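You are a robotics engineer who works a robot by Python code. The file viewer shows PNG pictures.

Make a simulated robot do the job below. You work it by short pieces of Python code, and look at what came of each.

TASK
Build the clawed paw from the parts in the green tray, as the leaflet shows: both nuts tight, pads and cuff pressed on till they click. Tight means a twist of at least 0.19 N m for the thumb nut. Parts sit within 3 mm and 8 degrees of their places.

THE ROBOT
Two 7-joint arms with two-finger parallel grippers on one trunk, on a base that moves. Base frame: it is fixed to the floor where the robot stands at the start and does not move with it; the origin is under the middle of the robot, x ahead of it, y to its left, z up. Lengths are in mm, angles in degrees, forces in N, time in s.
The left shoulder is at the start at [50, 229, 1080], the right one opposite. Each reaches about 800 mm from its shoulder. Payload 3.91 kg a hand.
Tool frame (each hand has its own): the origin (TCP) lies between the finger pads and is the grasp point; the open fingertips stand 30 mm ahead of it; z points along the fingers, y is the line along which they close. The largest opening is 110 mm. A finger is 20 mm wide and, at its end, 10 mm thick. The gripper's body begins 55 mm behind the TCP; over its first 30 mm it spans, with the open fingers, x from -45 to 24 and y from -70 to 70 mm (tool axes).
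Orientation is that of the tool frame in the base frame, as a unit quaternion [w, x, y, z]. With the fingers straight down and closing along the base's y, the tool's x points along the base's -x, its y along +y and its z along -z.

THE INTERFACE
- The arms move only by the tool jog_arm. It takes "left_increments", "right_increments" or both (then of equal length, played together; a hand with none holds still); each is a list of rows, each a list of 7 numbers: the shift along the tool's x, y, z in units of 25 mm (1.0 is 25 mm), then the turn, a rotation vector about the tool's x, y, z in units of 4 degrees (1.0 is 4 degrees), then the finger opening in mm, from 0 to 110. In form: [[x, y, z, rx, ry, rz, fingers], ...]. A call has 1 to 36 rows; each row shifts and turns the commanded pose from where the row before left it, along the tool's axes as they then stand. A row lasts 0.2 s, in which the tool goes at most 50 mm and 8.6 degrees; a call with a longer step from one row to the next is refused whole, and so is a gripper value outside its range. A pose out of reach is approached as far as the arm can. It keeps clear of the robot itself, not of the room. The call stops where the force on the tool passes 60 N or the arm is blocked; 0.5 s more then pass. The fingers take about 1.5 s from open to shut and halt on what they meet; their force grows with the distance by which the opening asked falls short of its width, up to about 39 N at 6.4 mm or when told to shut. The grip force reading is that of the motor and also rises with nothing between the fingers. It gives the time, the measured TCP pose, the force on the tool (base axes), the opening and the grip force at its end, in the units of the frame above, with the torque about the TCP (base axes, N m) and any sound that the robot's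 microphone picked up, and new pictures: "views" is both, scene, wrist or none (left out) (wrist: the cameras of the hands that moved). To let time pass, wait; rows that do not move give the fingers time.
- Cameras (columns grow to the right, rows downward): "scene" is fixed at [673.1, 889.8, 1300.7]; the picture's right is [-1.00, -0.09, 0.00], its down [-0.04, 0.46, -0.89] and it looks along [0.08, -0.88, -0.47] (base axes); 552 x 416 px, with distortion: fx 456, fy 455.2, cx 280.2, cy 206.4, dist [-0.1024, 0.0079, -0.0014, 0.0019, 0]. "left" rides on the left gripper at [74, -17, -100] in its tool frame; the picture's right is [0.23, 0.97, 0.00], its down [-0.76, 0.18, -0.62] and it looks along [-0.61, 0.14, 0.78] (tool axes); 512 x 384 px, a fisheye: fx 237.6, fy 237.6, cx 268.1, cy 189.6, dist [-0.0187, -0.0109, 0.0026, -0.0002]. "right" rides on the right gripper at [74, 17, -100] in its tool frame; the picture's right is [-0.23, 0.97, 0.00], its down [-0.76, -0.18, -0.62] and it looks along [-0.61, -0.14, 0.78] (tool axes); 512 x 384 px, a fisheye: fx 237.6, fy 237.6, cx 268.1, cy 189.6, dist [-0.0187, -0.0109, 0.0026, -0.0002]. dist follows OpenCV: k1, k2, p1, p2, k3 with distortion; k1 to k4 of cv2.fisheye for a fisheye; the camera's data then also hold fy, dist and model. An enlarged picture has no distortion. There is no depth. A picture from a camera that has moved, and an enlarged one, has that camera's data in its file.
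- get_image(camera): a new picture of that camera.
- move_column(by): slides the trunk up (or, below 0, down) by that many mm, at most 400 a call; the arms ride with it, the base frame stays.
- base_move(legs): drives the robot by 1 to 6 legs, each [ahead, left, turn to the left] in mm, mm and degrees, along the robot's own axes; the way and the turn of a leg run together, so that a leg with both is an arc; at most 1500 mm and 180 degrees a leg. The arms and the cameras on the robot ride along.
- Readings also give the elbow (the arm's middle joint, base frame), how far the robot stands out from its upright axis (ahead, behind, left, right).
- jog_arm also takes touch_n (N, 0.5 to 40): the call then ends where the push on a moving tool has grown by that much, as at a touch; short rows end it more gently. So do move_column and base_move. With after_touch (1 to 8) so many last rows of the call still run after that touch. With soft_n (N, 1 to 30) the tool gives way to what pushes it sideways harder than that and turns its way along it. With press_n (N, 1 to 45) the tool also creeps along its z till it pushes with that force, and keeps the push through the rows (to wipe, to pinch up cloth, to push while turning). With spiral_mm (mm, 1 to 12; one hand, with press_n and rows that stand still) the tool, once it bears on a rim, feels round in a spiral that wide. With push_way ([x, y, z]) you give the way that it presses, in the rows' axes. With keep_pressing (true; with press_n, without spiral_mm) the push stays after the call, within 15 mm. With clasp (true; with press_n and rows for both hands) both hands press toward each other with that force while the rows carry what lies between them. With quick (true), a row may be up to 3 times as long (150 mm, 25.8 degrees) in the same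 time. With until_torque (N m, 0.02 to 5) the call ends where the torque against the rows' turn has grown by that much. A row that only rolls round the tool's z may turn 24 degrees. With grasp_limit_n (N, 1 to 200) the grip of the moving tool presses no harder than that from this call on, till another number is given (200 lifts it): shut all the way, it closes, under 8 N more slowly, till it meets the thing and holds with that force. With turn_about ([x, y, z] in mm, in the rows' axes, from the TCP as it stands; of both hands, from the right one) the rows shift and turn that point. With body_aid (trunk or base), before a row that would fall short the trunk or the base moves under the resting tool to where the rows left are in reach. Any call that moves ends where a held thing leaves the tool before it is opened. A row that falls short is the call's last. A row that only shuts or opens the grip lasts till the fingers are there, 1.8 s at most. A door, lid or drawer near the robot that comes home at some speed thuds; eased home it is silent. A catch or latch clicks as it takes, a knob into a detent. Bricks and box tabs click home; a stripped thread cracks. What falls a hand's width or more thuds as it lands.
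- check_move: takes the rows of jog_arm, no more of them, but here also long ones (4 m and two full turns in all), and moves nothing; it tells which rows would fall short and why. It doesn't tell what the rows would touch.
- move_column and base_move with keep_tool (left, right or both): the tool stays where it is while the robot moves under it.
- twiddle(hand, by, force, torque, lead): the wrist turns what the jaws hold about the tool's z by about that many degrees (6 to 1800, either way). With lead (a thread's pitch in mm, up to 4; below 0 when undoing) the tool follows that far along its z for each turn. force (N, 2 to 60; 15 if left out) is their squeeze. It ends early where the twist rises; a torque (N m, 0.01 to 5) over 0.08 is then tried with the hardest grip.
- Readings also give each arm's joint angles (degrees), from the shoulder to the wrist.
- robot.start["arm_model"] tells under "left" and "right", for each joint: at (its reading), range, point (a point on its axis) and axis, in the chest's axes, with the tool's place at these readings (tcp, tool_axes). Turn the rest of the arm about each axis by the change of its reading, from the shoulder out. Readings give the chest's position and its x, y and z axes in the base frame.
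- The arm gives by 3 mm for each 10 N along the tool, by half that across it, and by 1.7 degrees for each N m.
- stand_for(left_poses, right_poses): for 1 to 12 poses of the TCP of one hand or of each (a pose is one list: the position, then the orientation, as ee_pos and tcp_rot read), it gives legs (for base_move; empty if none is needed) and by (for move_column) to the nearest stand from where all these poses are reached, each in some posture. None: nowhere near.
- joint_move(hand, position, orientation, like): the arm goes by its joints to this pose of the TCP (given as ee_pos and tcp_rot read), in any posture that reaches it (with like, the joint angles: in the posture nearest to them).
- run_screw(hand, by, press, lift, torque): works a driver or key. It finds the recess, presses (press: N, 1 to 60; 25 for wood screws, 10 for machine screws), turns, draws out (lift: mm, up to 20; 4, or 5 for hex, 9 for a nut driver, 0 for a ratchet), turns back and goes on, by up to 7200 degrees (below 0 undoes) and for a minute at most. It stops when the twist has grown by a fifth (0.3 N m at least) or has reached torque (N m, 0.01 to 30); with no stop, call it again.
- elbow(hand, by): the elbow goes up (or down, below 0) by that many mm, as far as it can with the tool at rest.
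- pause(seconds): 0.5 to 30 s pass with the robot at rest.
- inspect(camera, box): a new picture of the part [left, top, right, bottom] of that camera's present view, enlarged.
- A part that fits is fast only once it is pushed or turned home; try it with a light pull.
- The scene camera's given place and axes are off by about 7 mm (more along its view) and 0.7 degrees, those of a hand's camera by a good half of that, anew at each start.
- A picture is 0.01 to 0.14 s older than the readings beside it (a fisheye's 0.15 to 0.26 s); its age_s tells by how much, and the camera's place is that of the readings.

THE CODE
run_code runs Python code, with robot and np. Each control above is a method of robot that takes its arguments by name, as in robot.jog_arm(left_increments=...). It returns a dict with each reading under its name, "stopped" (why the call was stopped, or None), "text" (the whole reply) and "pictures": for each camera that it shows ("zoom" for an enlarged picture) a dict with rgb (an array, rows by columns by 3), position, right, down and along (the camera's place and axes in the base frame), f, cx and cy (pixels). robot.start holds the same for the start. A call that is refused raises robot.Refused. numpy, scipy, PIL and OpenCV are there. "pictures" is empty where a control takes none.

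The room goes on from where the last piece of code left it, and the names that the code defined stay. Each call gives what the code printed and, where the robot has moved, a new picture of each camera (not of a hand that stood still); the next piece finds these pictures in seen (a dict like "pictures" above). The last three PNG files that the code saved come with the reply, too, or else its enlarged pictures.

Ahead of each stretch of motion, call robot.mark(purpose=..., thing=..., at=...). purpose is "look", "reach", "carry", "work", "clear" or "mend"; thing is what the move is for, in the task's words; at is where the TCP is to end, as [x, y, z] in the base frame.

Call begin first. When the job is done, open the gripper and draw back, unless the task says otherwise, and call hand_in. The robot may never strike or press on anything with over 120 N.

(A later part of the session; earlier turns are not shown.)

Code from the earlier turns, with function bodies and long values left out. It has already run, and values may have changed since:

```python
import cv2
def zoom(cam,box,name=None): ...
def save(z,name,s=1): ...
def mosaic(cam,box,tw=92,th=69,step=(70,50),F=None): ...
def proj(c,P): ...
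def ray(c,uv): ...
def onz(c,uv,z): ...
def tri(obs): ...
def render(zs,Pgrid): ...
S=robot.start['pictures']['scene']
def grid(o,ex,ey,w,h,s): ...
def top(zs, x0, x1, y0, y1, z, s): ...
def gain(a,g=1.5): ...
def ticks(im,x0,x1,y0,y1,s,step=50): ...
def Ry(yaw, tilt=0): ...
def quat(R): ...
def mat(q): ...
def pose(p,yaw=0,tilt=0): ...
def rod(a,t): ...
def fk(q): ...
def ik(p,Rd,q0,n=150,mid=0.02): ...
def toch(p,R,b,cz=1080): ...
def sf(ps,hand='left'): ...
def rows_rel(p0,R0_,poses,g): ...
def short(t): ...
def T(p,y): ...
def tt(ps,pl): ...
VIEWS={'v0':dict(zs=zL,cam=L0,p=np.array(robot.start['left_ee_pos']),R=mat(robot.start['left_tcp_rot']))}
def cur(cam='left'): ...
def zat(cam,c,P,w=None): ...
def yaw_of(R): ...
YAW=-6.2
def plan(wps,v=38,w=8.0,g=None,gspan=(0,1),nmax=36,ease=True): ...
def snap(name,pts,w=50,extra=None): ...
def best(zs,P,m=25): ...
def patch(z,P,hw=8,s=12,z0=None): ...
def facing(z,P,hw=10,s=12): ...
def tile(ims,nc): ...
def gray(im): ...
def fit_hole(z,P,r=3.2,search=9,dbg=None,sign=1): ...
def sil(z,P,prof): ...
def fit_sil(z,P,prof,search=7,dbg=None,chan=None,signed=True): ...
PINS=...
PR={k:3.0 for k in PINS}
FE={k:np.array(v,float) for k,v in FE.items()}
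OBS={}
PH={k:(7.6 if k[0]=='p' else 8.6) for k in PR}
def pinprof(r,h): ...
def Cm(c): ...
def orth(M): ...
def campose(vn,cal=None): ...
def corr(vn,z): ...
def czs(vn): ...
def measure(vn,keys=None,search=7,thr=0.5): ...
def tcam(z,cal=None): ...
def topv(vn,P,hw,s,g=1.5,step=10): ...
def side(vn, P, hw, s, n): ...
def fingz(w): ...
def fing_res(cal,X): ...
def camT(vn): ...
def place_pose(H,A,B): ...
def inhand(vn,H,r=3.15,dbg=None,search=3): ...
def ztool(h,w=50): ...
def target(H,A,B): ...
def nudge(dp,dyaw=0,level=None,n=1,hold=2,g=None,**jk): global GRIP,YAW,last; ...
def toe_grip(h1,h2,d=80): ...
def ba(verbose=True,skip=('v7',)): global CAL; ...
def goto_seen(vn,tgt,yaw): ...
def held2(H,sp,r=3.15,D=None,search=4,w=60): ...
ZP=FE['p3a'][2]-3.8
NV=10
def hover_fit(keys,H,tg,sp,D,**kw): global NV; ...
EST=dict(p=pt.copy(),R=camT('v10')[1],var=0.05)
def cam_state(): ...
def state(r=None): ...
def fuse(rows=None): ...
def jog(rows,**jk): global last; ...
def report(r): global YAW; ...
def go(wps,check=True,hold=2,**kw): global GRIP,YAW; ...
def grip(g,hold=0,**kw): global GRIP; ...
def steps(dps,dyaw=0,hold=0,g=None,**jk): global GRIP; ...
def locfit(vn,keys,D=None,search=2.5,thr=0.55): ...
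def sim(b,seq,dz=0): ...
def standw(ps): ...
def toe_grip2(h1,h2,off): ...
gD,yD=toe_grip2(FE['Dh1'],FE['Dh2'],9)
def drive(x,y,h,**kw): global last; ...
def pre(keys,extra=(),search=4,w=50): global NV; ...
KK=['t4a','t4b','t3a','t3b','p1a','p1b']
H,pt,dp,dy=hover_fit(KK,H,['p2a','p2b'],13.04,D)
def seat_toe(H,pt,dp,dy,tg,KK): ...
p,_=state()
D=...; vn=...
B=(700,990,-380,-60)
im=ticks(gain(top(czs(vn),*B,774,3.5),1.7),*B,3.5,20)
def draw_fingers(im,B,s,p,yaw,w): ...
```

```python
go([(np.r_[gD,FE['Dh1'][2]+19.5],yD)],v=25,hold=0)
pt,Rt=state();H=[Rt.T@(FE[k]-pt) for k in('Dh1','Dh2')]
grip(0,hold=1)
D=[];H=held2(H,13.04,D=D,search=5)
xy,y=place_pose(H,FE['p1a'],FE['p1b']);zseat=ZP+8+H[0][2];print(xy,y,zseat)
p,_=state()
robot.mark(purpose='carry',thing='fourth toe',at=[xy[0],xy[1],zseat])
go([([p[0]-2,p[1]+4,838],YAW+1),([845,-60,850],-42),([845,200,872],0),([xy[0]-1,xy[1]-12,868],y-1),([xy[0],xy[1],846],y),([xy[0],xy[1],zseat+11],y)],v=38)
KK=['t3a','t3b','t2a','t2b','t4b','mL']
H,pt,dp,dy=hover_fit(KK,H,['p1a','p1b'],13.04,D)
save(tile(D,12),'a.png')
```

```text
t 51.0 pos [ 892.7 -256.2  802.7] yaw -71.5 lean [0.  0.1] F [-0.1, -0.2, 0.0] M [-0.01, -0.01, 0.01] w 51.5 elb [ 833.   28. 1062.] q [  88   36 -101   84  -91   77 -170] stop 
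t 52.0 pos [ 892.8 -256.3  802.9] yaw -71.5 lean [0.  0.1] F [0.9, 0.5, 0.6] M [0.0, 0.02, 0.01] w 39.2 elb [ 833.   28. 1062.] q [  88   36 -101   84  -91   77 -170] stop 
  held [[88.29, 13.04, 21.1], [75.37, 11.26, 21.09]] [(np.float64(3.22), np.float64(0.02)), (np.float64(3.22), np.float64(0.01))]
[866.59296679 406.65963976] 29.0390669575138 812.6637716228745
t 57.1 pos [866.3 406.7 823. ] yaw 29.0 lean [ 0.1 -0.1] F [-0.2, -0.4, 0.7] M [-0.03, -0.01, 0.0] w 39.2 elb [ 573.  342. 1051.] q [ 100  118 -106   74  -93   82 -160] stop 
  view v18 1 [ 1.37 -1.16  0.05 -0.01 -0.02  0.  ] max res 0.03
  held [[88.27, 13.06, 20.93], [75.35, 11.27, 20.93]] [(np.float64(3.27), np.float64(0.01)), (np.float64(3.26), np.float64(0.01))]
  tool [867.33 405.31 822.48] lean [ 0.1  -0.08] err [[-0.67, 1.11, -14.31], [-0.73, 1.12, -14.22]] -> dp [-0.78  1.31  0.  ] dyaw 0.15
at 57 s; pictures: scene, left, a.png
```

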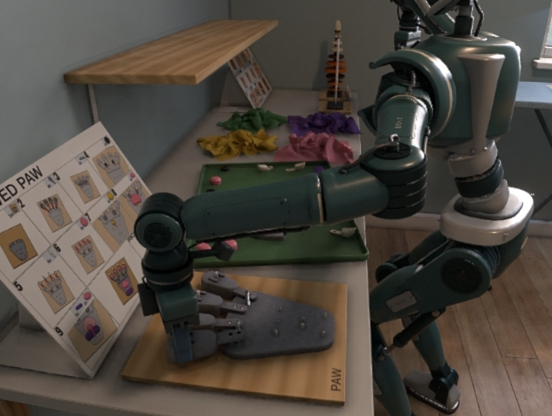

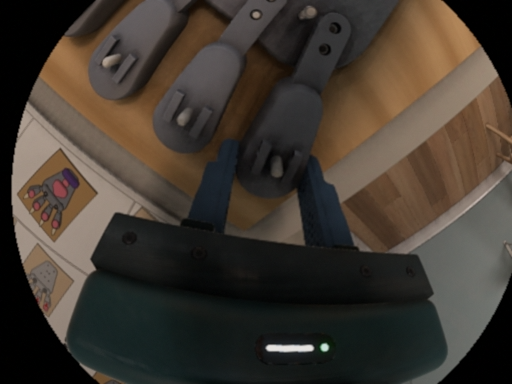

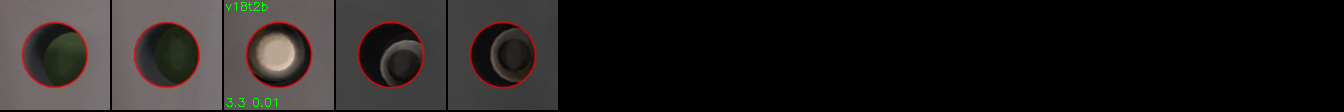

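```python
EST['p']=0.7*pt+0.3*EST['p']
seat_toe(H,pt,dp,dy,['p1a','p1b'],['t2b','t2a','t3b'])
```

```text
t 57.8 pos [866.5 407.5 821.3] yaw 29.2 lean [ 0.  -0.1] F [0.0, -0.3, -0.7] M [0.0, -0.01, 0.03] w 39.2 elb [ 575.  343. 1052.] q [ 100  118 -106   74  -93   82 -160] stop 
  view v19 1 [ 0.06 -0.76  0.07 -0.01 -0.    0.  ] max res 0.02
  held [[88.26, 13.06, 20.92], [75.34, 11.27, 20.91]] [(np.float64(3.25), np.float64(0.01)), (np.float64(3.26), np.float64(0.01))]
  tool [867.43 406.95 820.49] lean [ 0.  -0.1] err [[-0.94, 0.01, -12.48], [-0.97, -0.04, -12.37]] -> dp [-0.86 -0.26  0.  ] dyaw -0.18
at 58 s; pictures: scene, b.png
```

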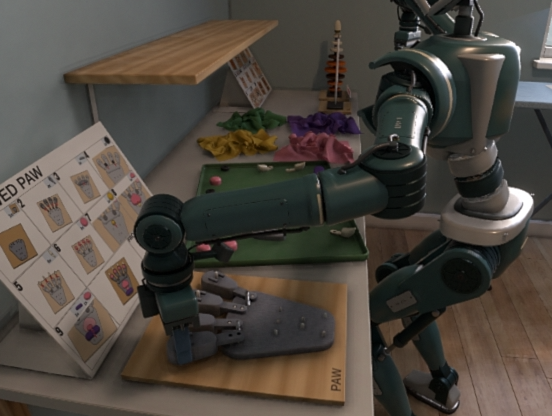

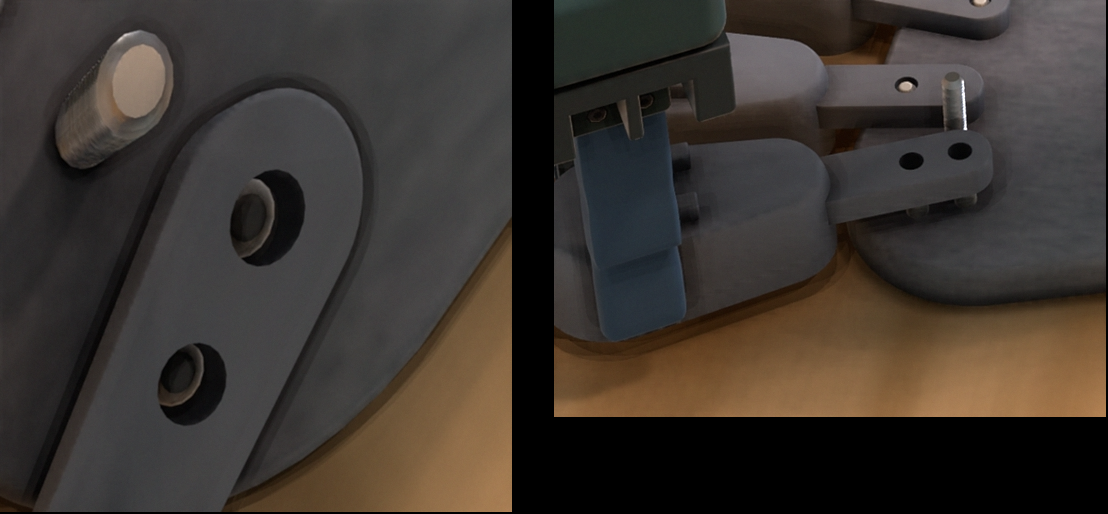

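```python
dz=ZP+8+H[0][2]-pt[2]
steps([dp*0.75+[0,0,-0.6]]+[[0,0,(dz+0.6)/4]]*4,dy,hold=2,touch_n=6)
D=[];hover_fit(['t2b'],H,['p1a','p1b'],13.04,D)
z=ztool((H[0]+H[1])/2,60);zs=zat('scene',S,FE['p1b']+[20,0,0]);save(tile([gain(z['rgb']),gain(zs['rgb'])],2),'b.png')
```

```text
t 59.6 pos [865.9 408.6 811.5] yaw 29.4 lean [-0.1 -0.2] F [-2.4, -2.4, 1.3] M [-0.13, 0.17, 0.16] w 39.2 elb [ 578.  340. 1050.] q [ 100  118 -108   73  -92   81 -160] stop 
  view v20 1 [ 0.35 -0.19  0.01 -0.   -0.    0.  ] max res 0.01
  held [[88.26, 13.04, 20.91], [75.34, 11.26, 20.91]] [(np.float64(3.25), np.float64(0.01)), (np.float64(3.25), np.float64(0.01))]
  tool [866.64 408.13 811.94] lean [-0.24 -0.26] err [[-0.3, -0.52, -4.38], [-0.29, -0.66, -4.21]] -> dp [ 0.01 -1.39  0.  ] dyaw -0.59
at 60 s; pictures: scene, left, b.png
```

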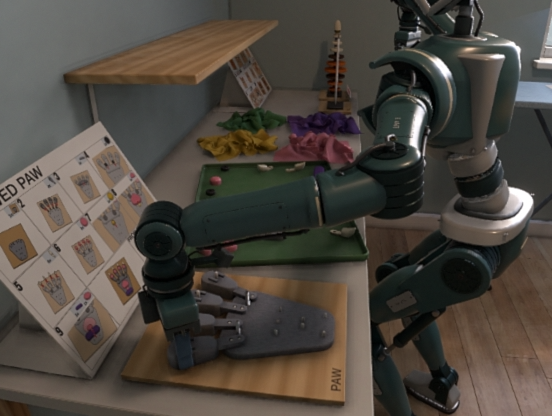

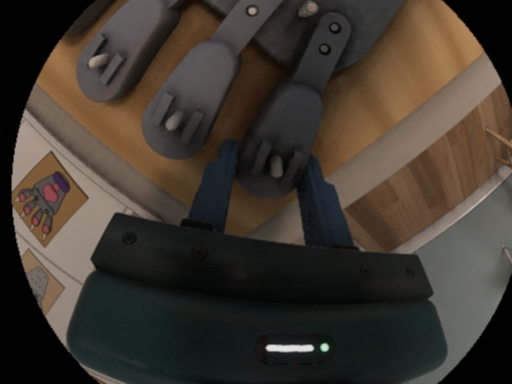

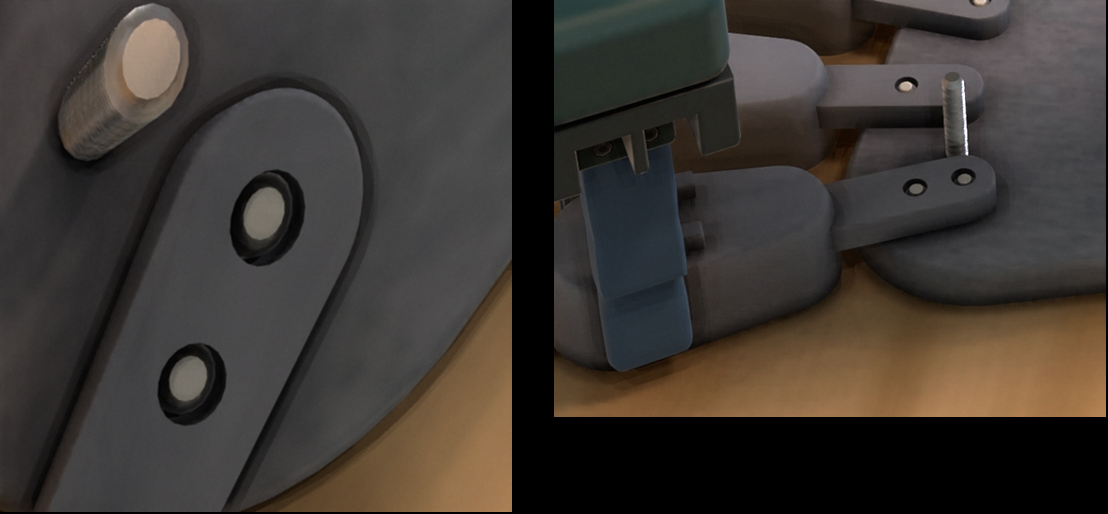

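```python
for k in 'ab': FE['t1'+k]=FE['p1'+k]+[0,0,4.2]
p,_=state()
robot.mark(purpose='clear',thing='fourth toe',at=[p[0],p[1],855])
grip(47)
go([([p[0],p[1],858],YAW)],v=30,hold=0,ease=False)
# palm frame
Lp=np.mean([FE[k] for k in('p1a','p1b','p2a','p2b','mL','uL')],0);Rp=np.mean([FE[k] for k in('p4a','p4b','p3a','p3b','mR','uR')],0)
ey_=(Lp-Rp)*[1,1,0];ey_/=np.linalg.norm(ey_);ex_=np.array([ey_[1],-ey_[0],0]);PO=np.r_[FE['mC'][:2],ZP];PYAW=np.degrees(np.arctan2(ex_[1],ex_[0]));print(PO,PYAW)
for k in PINS: print(k,np.round([(FE[k]-PO)@ex_,(FE[k]-PO)@ey_],2),end=' ')
print('\nbar',FE['bar1'],FE['bar2'],np.linalg.norm(FE['bar1']-FE['bar2']))
D=[];ST={}
for nm,P in (('sL',PO+55*ex_+37.1*ey_+[0,0,27]),('sR',PO+55*ex_-37.1*ey_+[0,0,27])):
    for vn in ['s0','v1','v2','v5','v6','v10','v11','v14','v15','v19']:
        z=best(czs(vn),P)
        if z is None: continue
        im=gain(patch(z,P,5.5,12)).copy();cv2.putText(im,vn+nm,(1,10),0,0.4,(0,255,0));cv2.drawMarker(im,(66,66),(255,0,0),0,6);D.append(im)
save(tile(D,9),'a.png')
```

```text
t 60.9 pos [865.9 408.6 811.6] yaw 29.5 lean [-0.1 -0.2] F [-0.4, -0.3, 0.5] M [0.0, 0.02, 0.0] w 47.1 elb [ 578.  342. 1050.] q [ 100  118 -108   73  -92   81 -160] stop 
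t 61.7 pos [866.2 408.2 857.5] yaw 29.4 lean [ 0.1 -0. ] F [-0.3, 0.0, 0.7] M [0.01, 0.02, 0.04] w 47.1 elb [ 572.  342. 1064.] q [  96  119  -98   76  -92   87 -159] stop 
[728.39855115 325.25503898 783.56649533] -2.8680219852242645
p4a [ 52.09 -52.76] p4b [ 63.98 -58.08] p3a [ 63.12 -18.29] p3b [ 76.02 -20.01] p2a [63.1  18.08] p2b [75.97 19.88] p1a [52.13 52.63] p1b [63.99 57.93] mL [2.000e-02 2.802e+01] mC [0. 0.] mR [  0.04 -27.99] cL [-41.04   7.98] cR [-41.08  -8.02] uL [-76.09  21.92] uR [-76.11 -22.04] 
bar [771.22897618  24.68346867 775.80132373] [841.40569011   1.25339109 775.73134769] 73.98475930861272
at 62 s; pictures: scene, left, a.png
```

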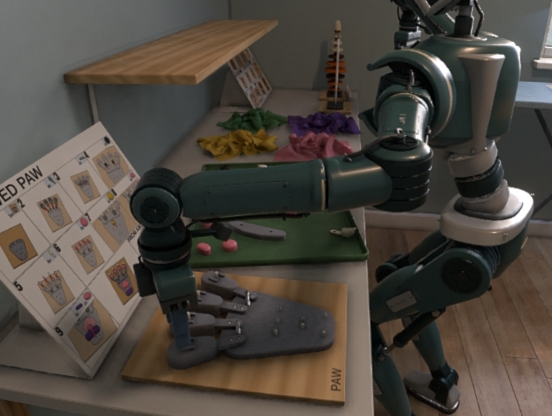

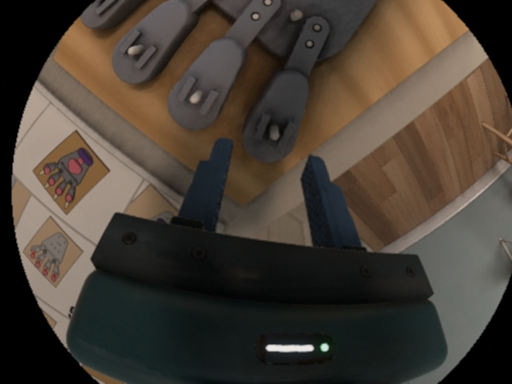

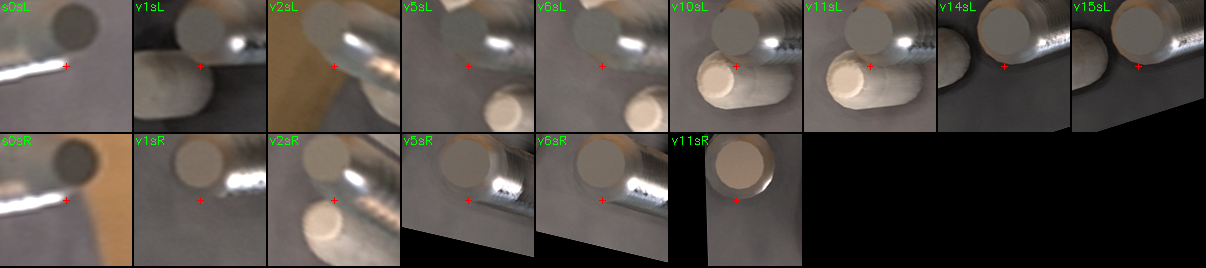

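```python
def PW(a,b,h=0): return PO+a*ex_+b*ey_+np.array([0,0,h])
FE['sL']=PW(58,37,27.5);FE['sR']=PW(58,-37,27.5)
u=(FE['bar2']-FE['bar1'])*[1,1,0];u/=np.linalg.norm(u);n=np.array([-u[1],u[0],0]);cb=(FE['bar1']+FE['bar2'])/2+3.5*n;yb=np.degrees(np.arctan2(u[1],u[0]))+180
robot.mark(purpose='reach',thing='bar',at=[cb[0],cb[1],795])
go([([835,200,865],95),([cb[0]+2,cb[1]+15,850],yb-4),([cb[0],cb[1],828],yb)],v=38,w=8.3,g=50)
vn,D=pre(['bar1','bar2','cl2'],[cb,cb+20*u,cb-20*u,(908,102,775),(858,82,775),(920,-10,775),(890,-75,775),(945,-115,775),(950,-175,775)])
locfit(vn,['bar1','bar2','cl2']);vB=vn
B=(740,960,-120,130);im=ticks(gain(top(czs(vn),*B,775.8,4),1.5),*B,4,20);draw_fingers(im,B,4,cb,yb,50);save(im,'a.png')
```

```text
t 65.8 pos [806.2  16.3 827.6] yaw 161.5 lean [-0.1  0.1] F [-0.2, 0.1, 0.5] M [-0.02, -0.02, 0.01] w 49.2 elb [ 702.  295. 1074.] q [  93   93 -106  131  -99   80   54] stop 
  view v21 3 [ 1.22 -0.53 -0.32 -0.   -0.02  0.03] max res 0.05
at 66 s; pictures: scene, left, a.png
```

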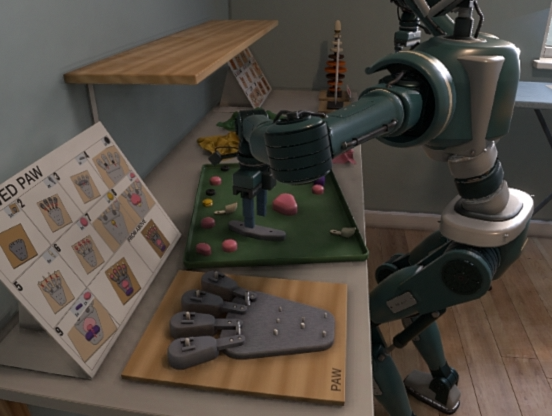

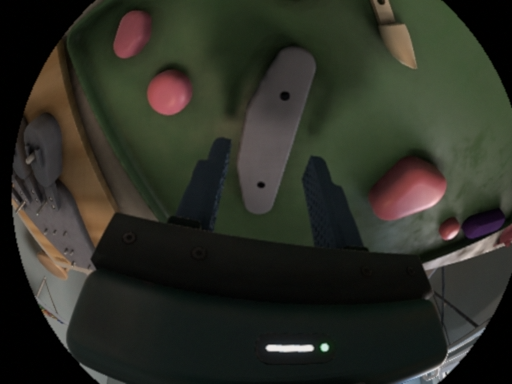

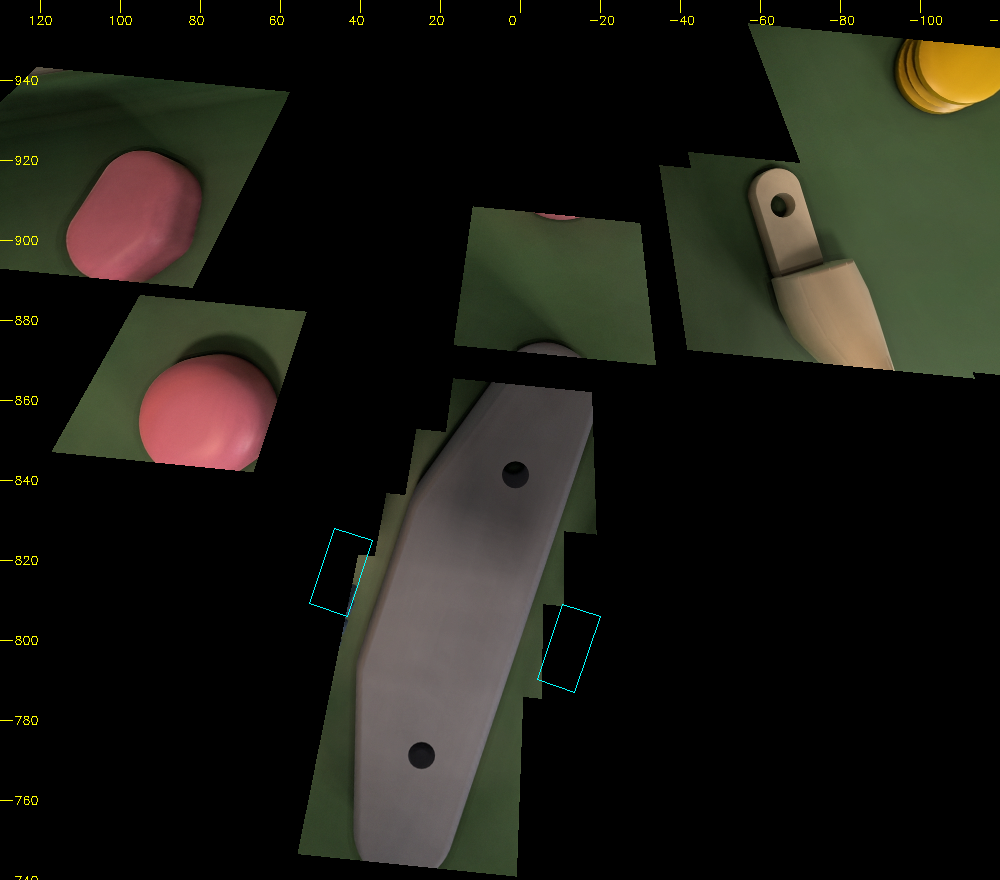

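```python
cb=(FE['bar1']+FE['bar2'])/2+4.3*n
go([([cb[0],cb[1],795.2],yb)],v=25,hold=0)
pt,Rt=state();H=[Rt.T@(FE[k]-pt) for k in('bar2','bar1')]
grip(0,hold=1)
D=[];H=held2(H,74.0,r=3.35,D=D,search=4)
xy,y=place_pose(H,FE['sR'],FE['sL']);y=y%360;zseat=ZP+8+14+H[0][2];print(xy,y,zseat)
p,_=state()
robot.mark(purpose='carry',thing='bar',at=[xy[0],xy[1],zseat])
go([([p[0],p[1]+4,835],YAW-2),([798,170,866],120),([xy[0],xy[1]-8,866],y+1),([xy[0],xy[1],zseat+19.5+4],y)],v=38,w=8.3)
KK=['mR','mC','cR','cL','uR','uL']
H,pt,dp,dy=hover_fit(KK,H,['sR','sL'],74.0,D,r=3.35)
save(tile(D,12),'a.png')
```

```text
t 67.1 pos [807.4  18.2 795.4] yaw 161.5 lean [-0.   0.1] F [0.0, 0.3, -0.1] M [-0.01, -0.01, 0.01] w 49.2 elb [ 704.  286. 1070.] q [  89   92 -109  129 -103   75   54] stop 
t 67.8 pos [807.3  18.8 795.6] yaw 161.5 lean [-0.   0.1] F [-0.1, 0.5, 0.2] M [-0.01, -0.05, -0.01] w 36.4 elb [ 704.  290. 1071.] q [  89   92 -109  129 -103   75   54] stop 
  held [[36.83, 4.26, 19.64], [-37.17, 4.13, 19.65]] [(np.float64(3.35), np.float64(0.01)), (np.float64(3.34), np.float64(0.01))]
[790.50729545 321.97605808] 87.23723545910399 825.2056087378745
t 70.9 pos [790.8 322.6 848.6] yaw 87.3 lean [ 0.  -0.1] F [-0.4, -0.1, 0.5] M [0.01, 0.03, 0.0] w 36.4 elb [ 488.  344. 1055.] q [ 97 134 -99 107 -95  87 -85] stop 
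  view v22 6 [ 1.04 -1.16 -0.32 -0.01 -0.    0.01] max res 0.1
  held [[36.87, 4.26, 19.63], [-37.13, 4.12, 19.64]] [(np.float64(3.35), np.float64(0.01)), (np.float64(3.35), np.float64(0.01))]
  tool [792.17 322.14 848.53] lean [ 0.06 -0.18] err [[-1.71, -0.05, -17.94], [-1.66, -0.05, -17.7]] -> dp [-1.68 -0.06  0.  ] dyaw -0.04
at 71 s; pictures: scene, left, a.png
```

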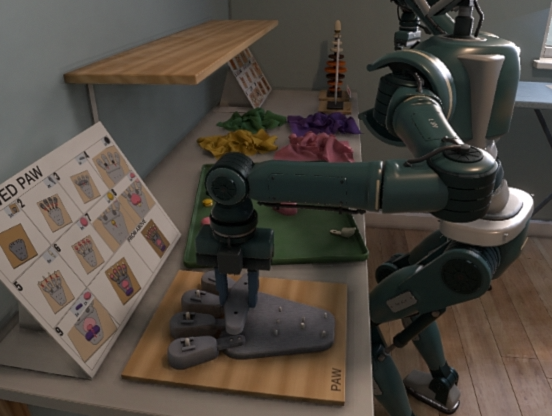

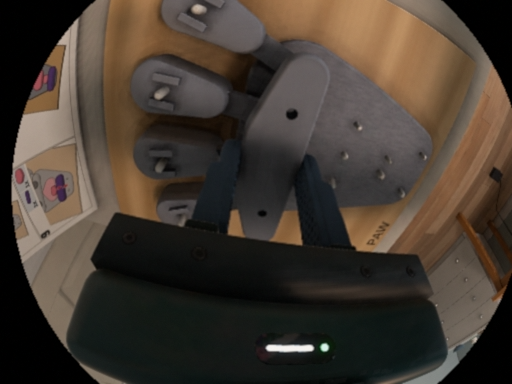

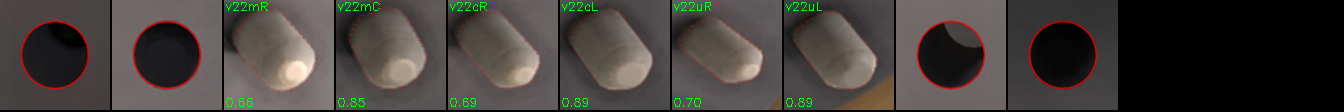

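```python
steps([dp+[0,0,-2.3]],dy,hold=2)
D=[];H,pt,dp,dy=hover_fit(KK,H,['sR','sL'],74.0,D,r=3.35)
dz=zseat-pt[2]
if np.linalg.norm(dp)<0.9:
    steps([dp*0.8+[0,0,-0.6],[0,0,-2],[0,0,-2]]+[[0,0,(dz+4.6-0.5)/5]]*5,dy,hold=2,touch_n=8)
    H,pt,dp,dy=hover_fit(KK,H,['sR','sL'],74.0,D,r=3.35)
z=ztool(H[0],60);zs=zat('scene',S,FE['sL']+[0,0,-10]);save(tile([gain(z['rgb']),gain(zs['rgb'])],2),'b.png')
```

```text
t 71.6 pos [790.3 322.  846.3] yaw 87.3 lean [ 0.  -0.2] F [-0.6, 0.1, 0.0] M [-0.01, 0.02, 0.0] w 36.4 elb [ 488.  344. 1053.] q [ 97 134 -99 107 -95  87 -85] stop 
  view v23 6 [ 0.97 -0.42 -0.59 -0.   -0.01  0.02] max res 0.1
  held [[36.87, 4.26, 19.62], [-37.13, 4.12, 19.63]] [(np.float64(3.35), np.float64(0.01)), (np.float64(3.34), np.float64(0.01))]
  tool [790.32 321.37 846.45] lean [ 0.11 -0.25] err [[0.13, 0.74, -15.91], [0.16, 0.74, -15.59]] -> dp [0.14 0.74 0.  ] dyaw -0.02
t 73.9 pos [789.7 322.5 825. ] yaw 87.3 lean [ 0.1 -0.2] F [0.4, 0.5, -0.9] M [0.02, 0.02, 0.01] w 36.4 elb [ 491.  345. 1043.] q [  99  134 -104  106  -98   84  -85] stop 
  view v24 6 [ 2.03 -1.95 -0.71 -0.02 -0.01 -0.01] max res 0.09
  held [[35.9, 2.52, 20.75], [-38.08, 4.36, 20.76]] [(np.float64(3.27), np.float64(0.14)), (np.float64(3.3), np.float64(0.07))]
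  tool [790.34 321.43 825.07] lean [ 0.1 -0.3] err [[-1.73, -0.18, 6.56], [0.4, -0.25, 6.96]] -> dp [-0.7  -0.31  0.  ] dyaw -1.65
at 74 s; pictures: scene, left, b.png
```

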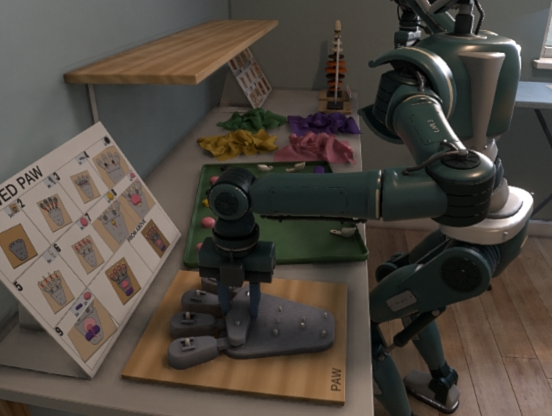

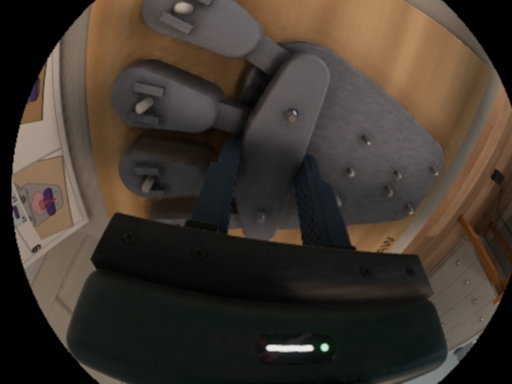

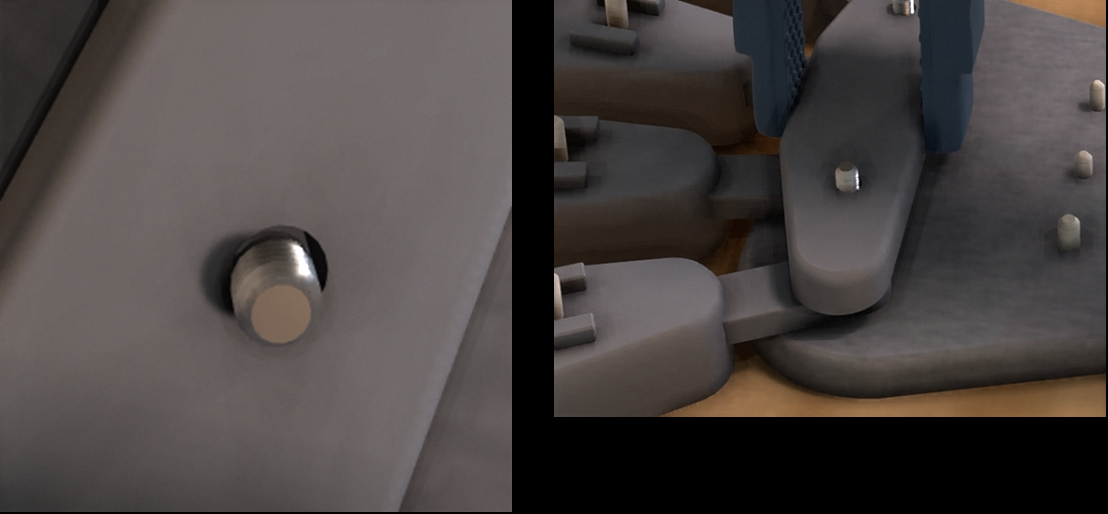

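```python
for i in '1234':
    g,y_=toe_grip(FE['p%sa'%i],FE['p%sb'%i],80);FE['k'+i]=np.r_[g,ZP+16+7];PR['k'+i]=3.0;PH['k'+i]=14.0
VIEWS['v24']['zs']+=[zat('left',VIEWS['v24']['cam'],FE['k'+i],50) for i in '234']
VIEWS['s2']=dict(zs=[zat('scene',S,FE['k'+i]) for i in '1234'],cam=S)
D=measure('v24',['k2','k3','k4'],search=4,thr=0.4)+measure('s2',['k1','k2','k3','k4'],search=4,thr=0.4)
p,_=state()
robot.mark(purpose='clear',thing='bar',at=[p[0],p[1],860])
grip(43)
go([([p[0],p[1],862],YAW)],v=30,hold=0,ease=False)
for nm,P in (('n1',(951,-172,775)),('n2',(943,-334,775))):
    obs=[]
    for vn in ['s0','v0','v1','v2','v13','v17','v21']:
        z=best(czs(vn),P)
        if z is None: continue
        im=gain(patch(z,P,18,6),2.5).copy();cv2.putText(im,vn+nm,(1,10),0,0.4,(0,255,0));cv2.drawMarker(im,(108,108),(255,0,0),0,6);D.append(im)
save(tile(D,7),'a.png')
```

```text
t 74.5 pos [790.1 321.7 825.1] yaw 87.3 lean [ 0.1 -0.3] F [0.0, 0.0, -0.6] M [-0.02, -0.01, -0.01] w 43.4 elb [ 491.  345. 1043.] q [  99  134 -104  106  -98   84  -85] stop 
t 75.4 pos [790.3 322.  861.4] yaw 87.3 lean [0.1 0.1] F [0.2, -0.1, -0.6] M [0.0, 0.0, -0.01] w 43.4 elb [ 488.  345. 1054.] q [ 96 134 -96 108 -94  90 -84] stop
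at 75 s; pictures: scene, left, a.png
```

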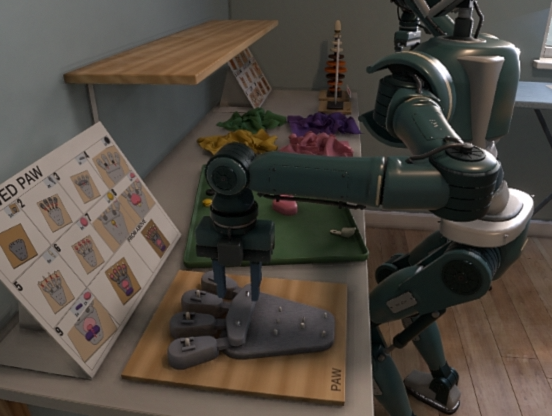

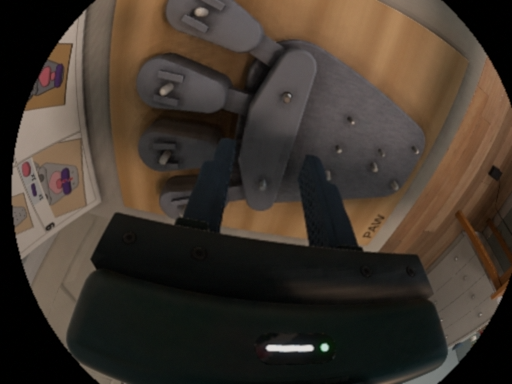

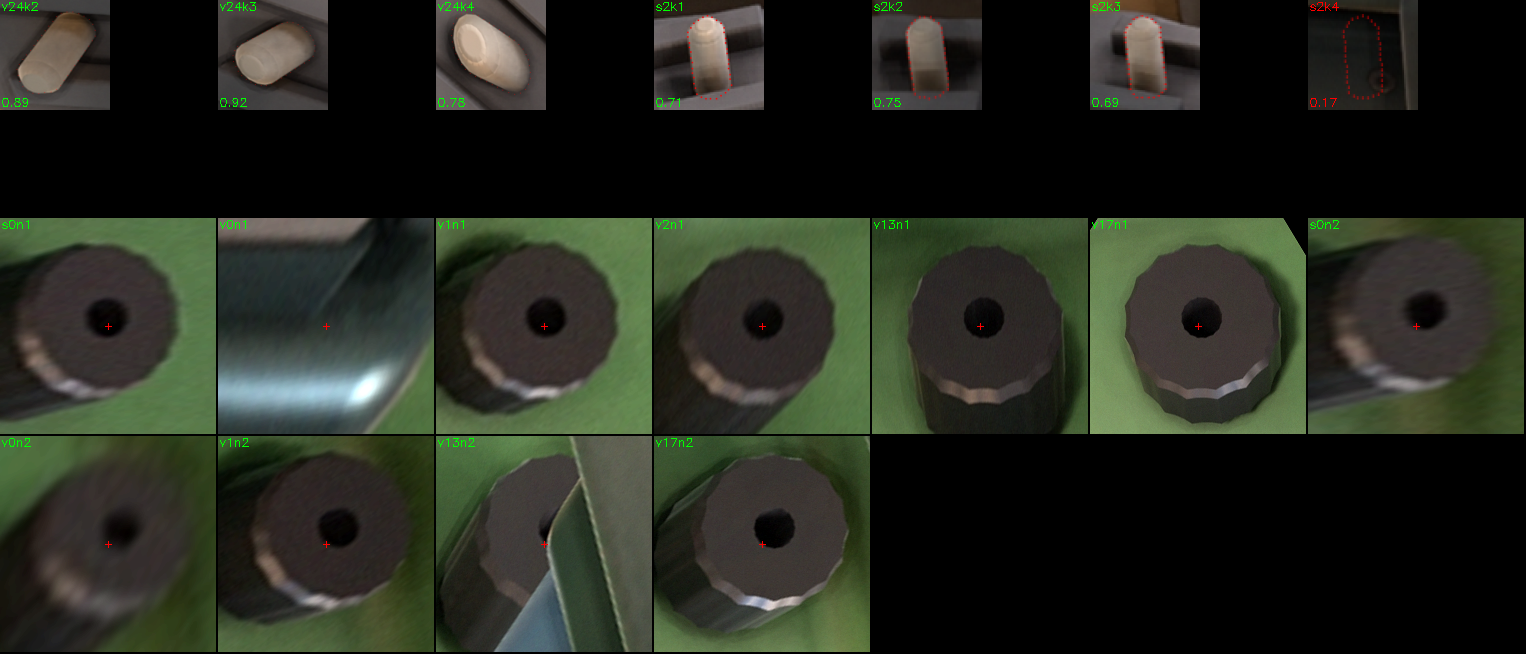

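```python
FE['n1']=np.array([952.4,-172.5,775.3]);FE['n2']=np.array([945.6,-335,775.3])
for vn in ['s0','v1','v2','v13','v17']: measure(vn,['n1','n2'],search=2)
def trif(k,show=True):
    ob=[(v,d) for (v,kk),d in OBS.items() if kk==k];A=np.zeros((3,3));b=np.zeros(3);L=[]
    for v,d in ob:
        p,R=campose(v);w=R@d;M=(np.eye(3)-np.outer(w,w))/(0.1+0.0006*np.linalg.norm(FE[k]-p))**2;A+=M;b+=M@p;L.append((p,w))
    A+=np.eye(3)/25;b+=FE[k]/25;FE[k]=np.linalg.solve(A,b)
    if show:print(k,np.round(FE[k],2),[(v,round(float(np.linalg.norm(np.cross(FE[k]-p,w))),2)) for (v,d),(p,w) in zip(ob,L)])
for k in['n1','n2','k2','k3']:trif(k)
N=FE['n1']
robot.mark(purpose='reach',thing='first thumb nut',at=[N[0],N[1],795])
go([([830,130,858],125),([905,-100,838],172),([N[0]-2,N[1]+3,828],186),([N[0],N[1],816],187)],v=38,w=8.3,g=38)
def one(P,r=3.3,D=None,search=4,sign=1):
    """where a single hole at world height P[2] lies in the tool frame"""
    pt,Rt=state();h=Rt.T@(np.array(P)-pt);Q,r_,q=fit_hole(tcam(ztool(h)),h,r,search,D,sign);print('  seen in tool',np.round(Q,2),'r %.2f q %.2f'%(r_,q));return Q
D=[];Q=one(N,D=D);save(tile(D,4),'a.png')
```

```text
n1 [ 952.64 -172.52  774.75] [('s0', 0.13), ('v1', 0.03), ('v2', 0.1), ('v13', 0.09), ('v17', 0.02)]
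n2 [ 945.73 -336.03  775.  ] [('v1', 0.05), ('v17', 0.01)]
k2 [871.18 347.6  804.14] [('v24', 0.04), ('s2', 0.3)]
k3 [868.59 290.23 804.3 ] [('v24', 0.04), ('s2', 0.42)]
t 79.0 pos [ 951.7 -172.7  815.8] yaw 187.0 lean [-0.1 -0. ] F [0.3, -0.4, 0.0] M [0.0, 0.0, -0.02] w 38.6 elb [ 826.   90. 1080.] q [  91   48 -106   83  -87   75   76] stop 
  seen in tool [ 0.85 -1.37 41.09] r 3.39 q 0.03
at 79 s; pictures: scene, left, a.png
```

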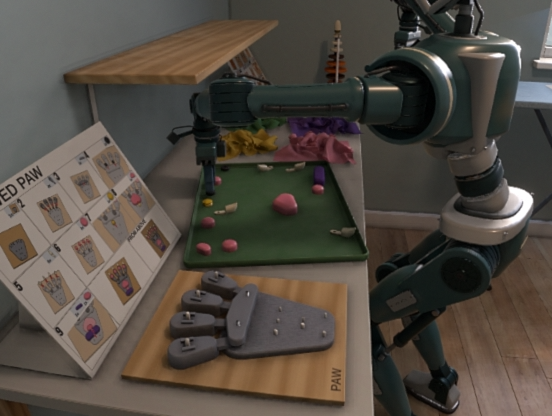

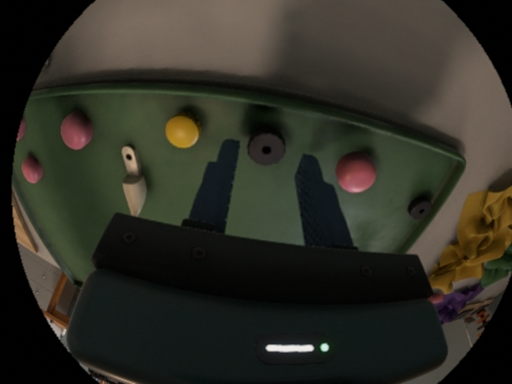

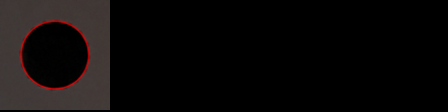

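```python
vn,D=pre(['n1','n2','cl2'],[(945,-115,775),(950,-245,775),(920,-10,775),(890,-75,775)],search=3);locfit(vn,['n1','n2','cl2']);vN=vn
go([([N[0],N[1],794.8],187)],v=15)
vn,D=pre(['n1','n2','cl2'],search=3);locfit(vn,['n1','n2','cl2'])
Q=one(N,D=D);pt,Rt=state();print(pt)
if abs(Q[0])>0.45: steps([Rt@[Q[0],Q[1],0]])
grip(0,hold=1)
Q=one(N,D=D);save(tile(D+[gain(ztool(Q)['rgb'],2)[::2,::2]],6),'a.png')
```

```text
view v25 3 [ 0.76 -1.22 -0.6  -0.05 -0.02 -0.03] max res 0.05
t 80.3 pos [ 952.6 -172.   795. ] yaw 186.9 lean [-0. -0.] F [0.5, -0.9, 0.5] M [-0.01, 0.03, 0.0] w 38.6 elb [ 830.   89. 1072.] q [  89   47 -107   82  -88   73   75] stop 
  view v26 3 [ 0.57 -0.57 -0.46  0.   -0.    0.02] max res 0.06
  seen in tool [-0.36  0.75 20.3 ] r 3.37 q 0.03
[ 952.82193288 -171.71428941  795.04937622]
t 81.3 pos [ 952.8 -171.6  795.1] yaw 186.9 lean [-0.  -0.1] F [-0.1, -0.8, -0.7] M [-0.01, 0.01, -0.03] w 24.7 elb [ 830.   89. 1072.] q [  89   47 -107   82  -88   73   75] stop 
  seen in tool [-0.38  0.13 20.34] r 3.37 q 0.03
at 81 s; pictures: scene, left, a.png
```

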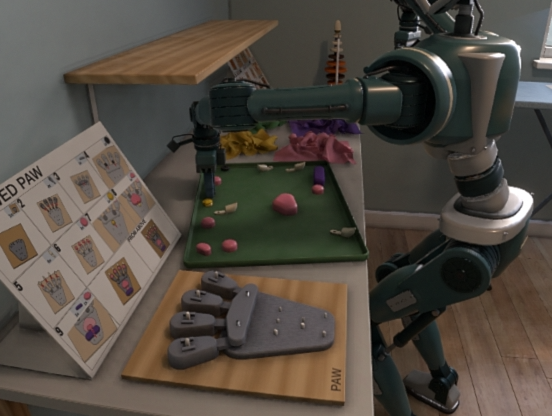

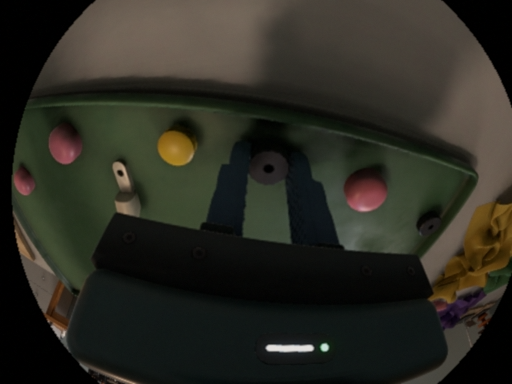

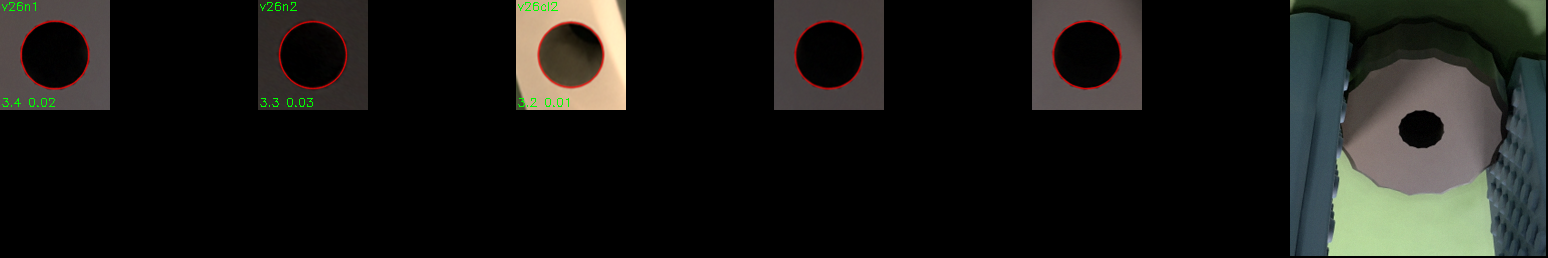

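```python
Hn=Q.copy();NH=13.0
def over(h,T,yaw,gap,thick):
    R=Ry(yaw);p=np.array(T,float)-R@h;p[2]=T[2]+gap+thick+h[2];return p
tp=over(Hn,FE['sR'],272,4,NH);p,_=state()
robot.mark(purpose='carry',thing='first thumb nut',at=[tp[0],tp[1],tp[2]-5])
go([([p[0]-3,p[1]+2,826],YAW+1),([880,-40,845],212),([805,200,866],258),([tp[0]+1,tp[1]-5,862],271),(tp,272)],v=38,w=8.3)
def hover1(keys,h,T,D,r=3.3,search=2):
    global NV
    vn='v%d'%NV;NV+=1
    snap(vn,[FE[k] for k in keys],50);locfit(vn,keys,D)
    Q,r_,q=fit_hole(tcam(ztool(h)),h,r,search,D);pt,Rt=camT(vn);e=np.array(T)-(pt+Rt@Q)
    print('  held',np.round(Q,2),'r %.2f q %.2f'%(r_,q),'tool',np.round(pt,2),'lean',np.round(Rt[:2,2]*57.3,2),'err',np.round(e,2));return Q,pt,e
KK=['mL','mC','mR','cL','cR','uL','uR'];D=[]
Hn,pt,e=hover1(KK,Hn,FE['sR'],D)
zs=zat('scene',S,FE['sR']);save(tile(D,12),'a.png');save(gain(zs['rgb']),'b.png')
```

```text
t 85.0 pos [783.2 286.2 848.7] yaw 272.0 lean [0.1 0.1] F [0.8, 0.5, -0.6] M [-0.01, -0.01, 0.01] w 24.7 elb [ 486.  344. 1034.] q [ 101  135 -101  115  -99   91  106] stop 
  view v27 7 [ 1.42  1.56 -0.49  0.03 -0.01  0.02] max res 0.11
  held [-0.69  0.14 20.34] r 3.09 q 0.08 tool [783.05 287.23 848.63] lean [0.34 0.24] err [  1.13  -1.23 -17.22]
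at 85 s; pictures: scene, left, a.png, b.png
```

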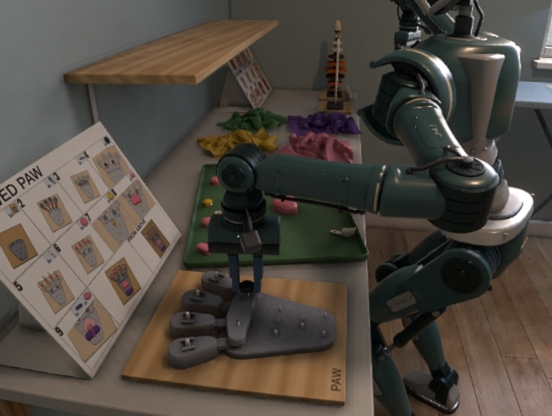

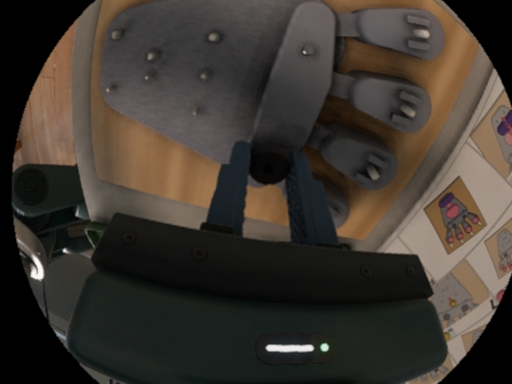

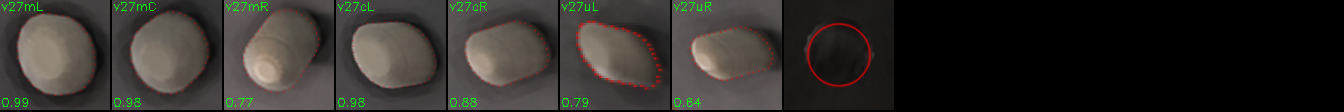

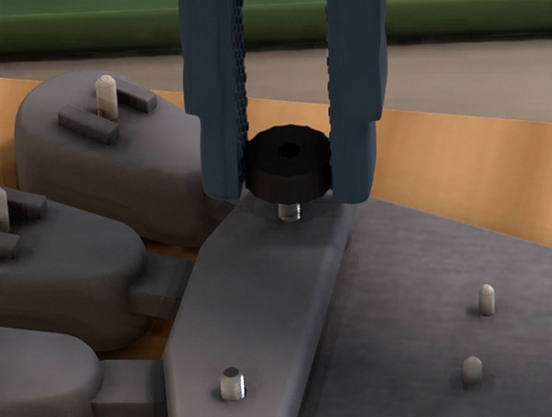

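```python
Hn=np.array([-0.3,0.1,20.34])
def hover0(keys,h,T,D=None):
    global NV
    vn='v%d'%NV;NV+=1
    snap(vn,[FE[k] for k in keys],50);locfit(vn,keys,D);pt,Rt=camT(vn);e=np.array(T)-(pt+Rt@h)
    print('  tool',np.round(pt,2),'lean',np.round(Rt[:2,2]*57.3,2),'err',np.round(e,2));return pt,e
hb=Hn+[0,0,NH]
pt,Rt=camT('v27');e=FE['sR']-(pt+Rt@hb)
steps([[e[0],e[1],-2.5]],hold=2)
pt,e=hover0(KK,hb,FE['sR'])
if np.hypot(*e[:2])<0.9:
    steps([[e[0]*.8,e[1]*.8,-0.5]]+[[0,0,-1.0]]*6,touch_n=3)
    robot.pause(seconds=0.5);pt,e=hover0(KK,hb,FE['sR'])
zs=zat('scene',S,FE['sR']);save(gain(zs['rgb'],2),'b.png')
```

```text
t 85.9 pos [784.2 285.5 846.1] yaw 272.0 lean [0.3 0.2] F [0.3, 0.4, 0.1] M [0.01, -0.01, 0.02] w 24.7 elb [ 484.  344. 1034.] q [ 101  135 -101  115  -99   90  107] stop 
  view v28 7 [-0.08 -0.02 -0.29  0.01  0.02  0.08] max res 0.17
  tool [784.39 284.51 845.55] lean [0.3  0.13] err [-0.2   1.12 -1.15]
at 86 s; pictures: scene, b.png
```

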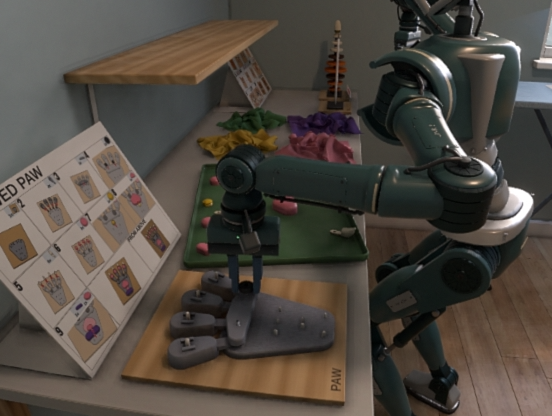

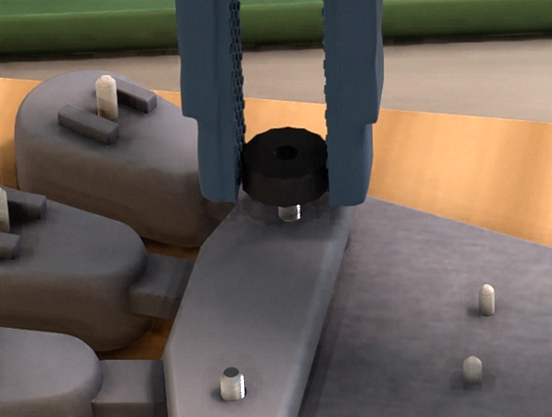

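```python
steps([[e[0]*.75,e[1]*.75,-0.3]]+[[0,0,-1.0]]*6,touch_n=3)
last=robot.pause(seconds=0.5);print(last['left_contact_force']);pt,e=hover0(KK,hb,FE['sR'])
zs=zat('scene',S,FE['sR']);save(gain(zs['rgb'],2),'b.png')
```

```text
t 87.8 pos [783.9 284.6 843.7] yaw 272.0 lean [0.4 0.2] F [0.5, 0.1, 0.3] M [-0.01, 0.02, -0.01] w 24.6 elb [ 489.  344. 1035.] q [ 101  135 -102  115  -99   90  107] stop stopped in row 7 (left hand): the force on the tool changed by as much as was asked; the commanded pose now li
[0.3, -0.2, 0.2]
  view v29 7 [ 0.38  0.85 -0.64  0.02  0.    0.05] max res 0.14
  tool [784.52 285.17 843.19] lean [0.32 0.22] err [-0.34  0.39  1.22]
at 88 s; pictures: scene, left, b.png
```

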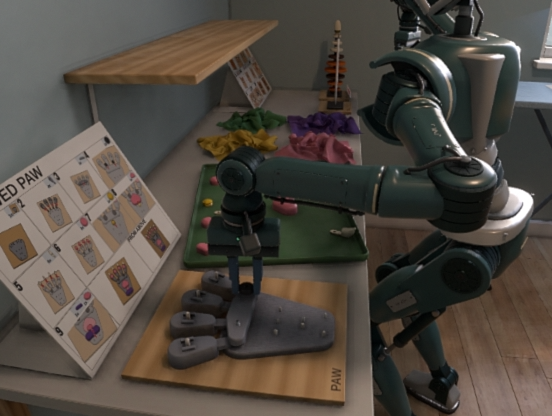

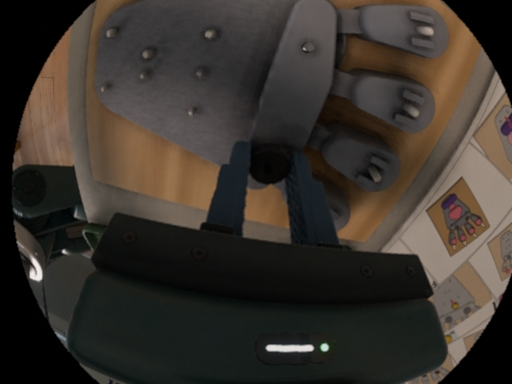

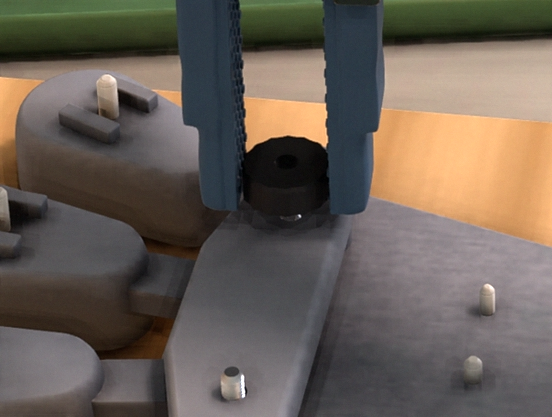

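```python
robot.mark(purpose='work',thing='first thumb nut',at=[784.4,285.4,839])
jog([[0,0,0,0,0,a,0] for a in [2.5]+[5.0]*11+[2.5]]+[[0,0,0,0,0,0,0]]*2,press_n=4);YAW-=240;report(last);print(last['text'][-500:])
zs=zat('scene',S,FE['sR']);save(gain(zs['rgb'],2),'b.png')
```

```text
t 91.5 pos [784.4 285.6 839.9] yaw 32.2 lean [-0.1  0.1] F [-2.2, 1.5, 2.7] M [0.01, 0.02, 0.0] w 24.6 elb [ 504.  346. 1116.] q [  78  132  -96  114  -89   73 -132] stop 
_torque: [-0.03, 0.04, 0.03]
right_grip_width: 110.1
right_grip_force: 0.1
right_joint angles: [129.1, 3.1, 112.4, 83.7, 46.8, 75.1, 107.0]
right_elbow: [448.9, -506.5, 1268.3]
left joints allow a turn about the tool's z of: [40.0, -300.0]
trunk travel left (down, up): [-300.0, 203.0]
robot x, y, heading: [351.1, -128.5, -34.2]
stands out: [439.0, 295.0, 629.0, 611.0]
chest position: [351.9, -124.2, 1080.0]
chest axes: [[0.8279, -0.5608, 0.0004], [0.5608, 0.8279, 0.0002], [-0.0004, 0.0001, 1.0]]
at 92 s; pictures: scene, left, b.png
```

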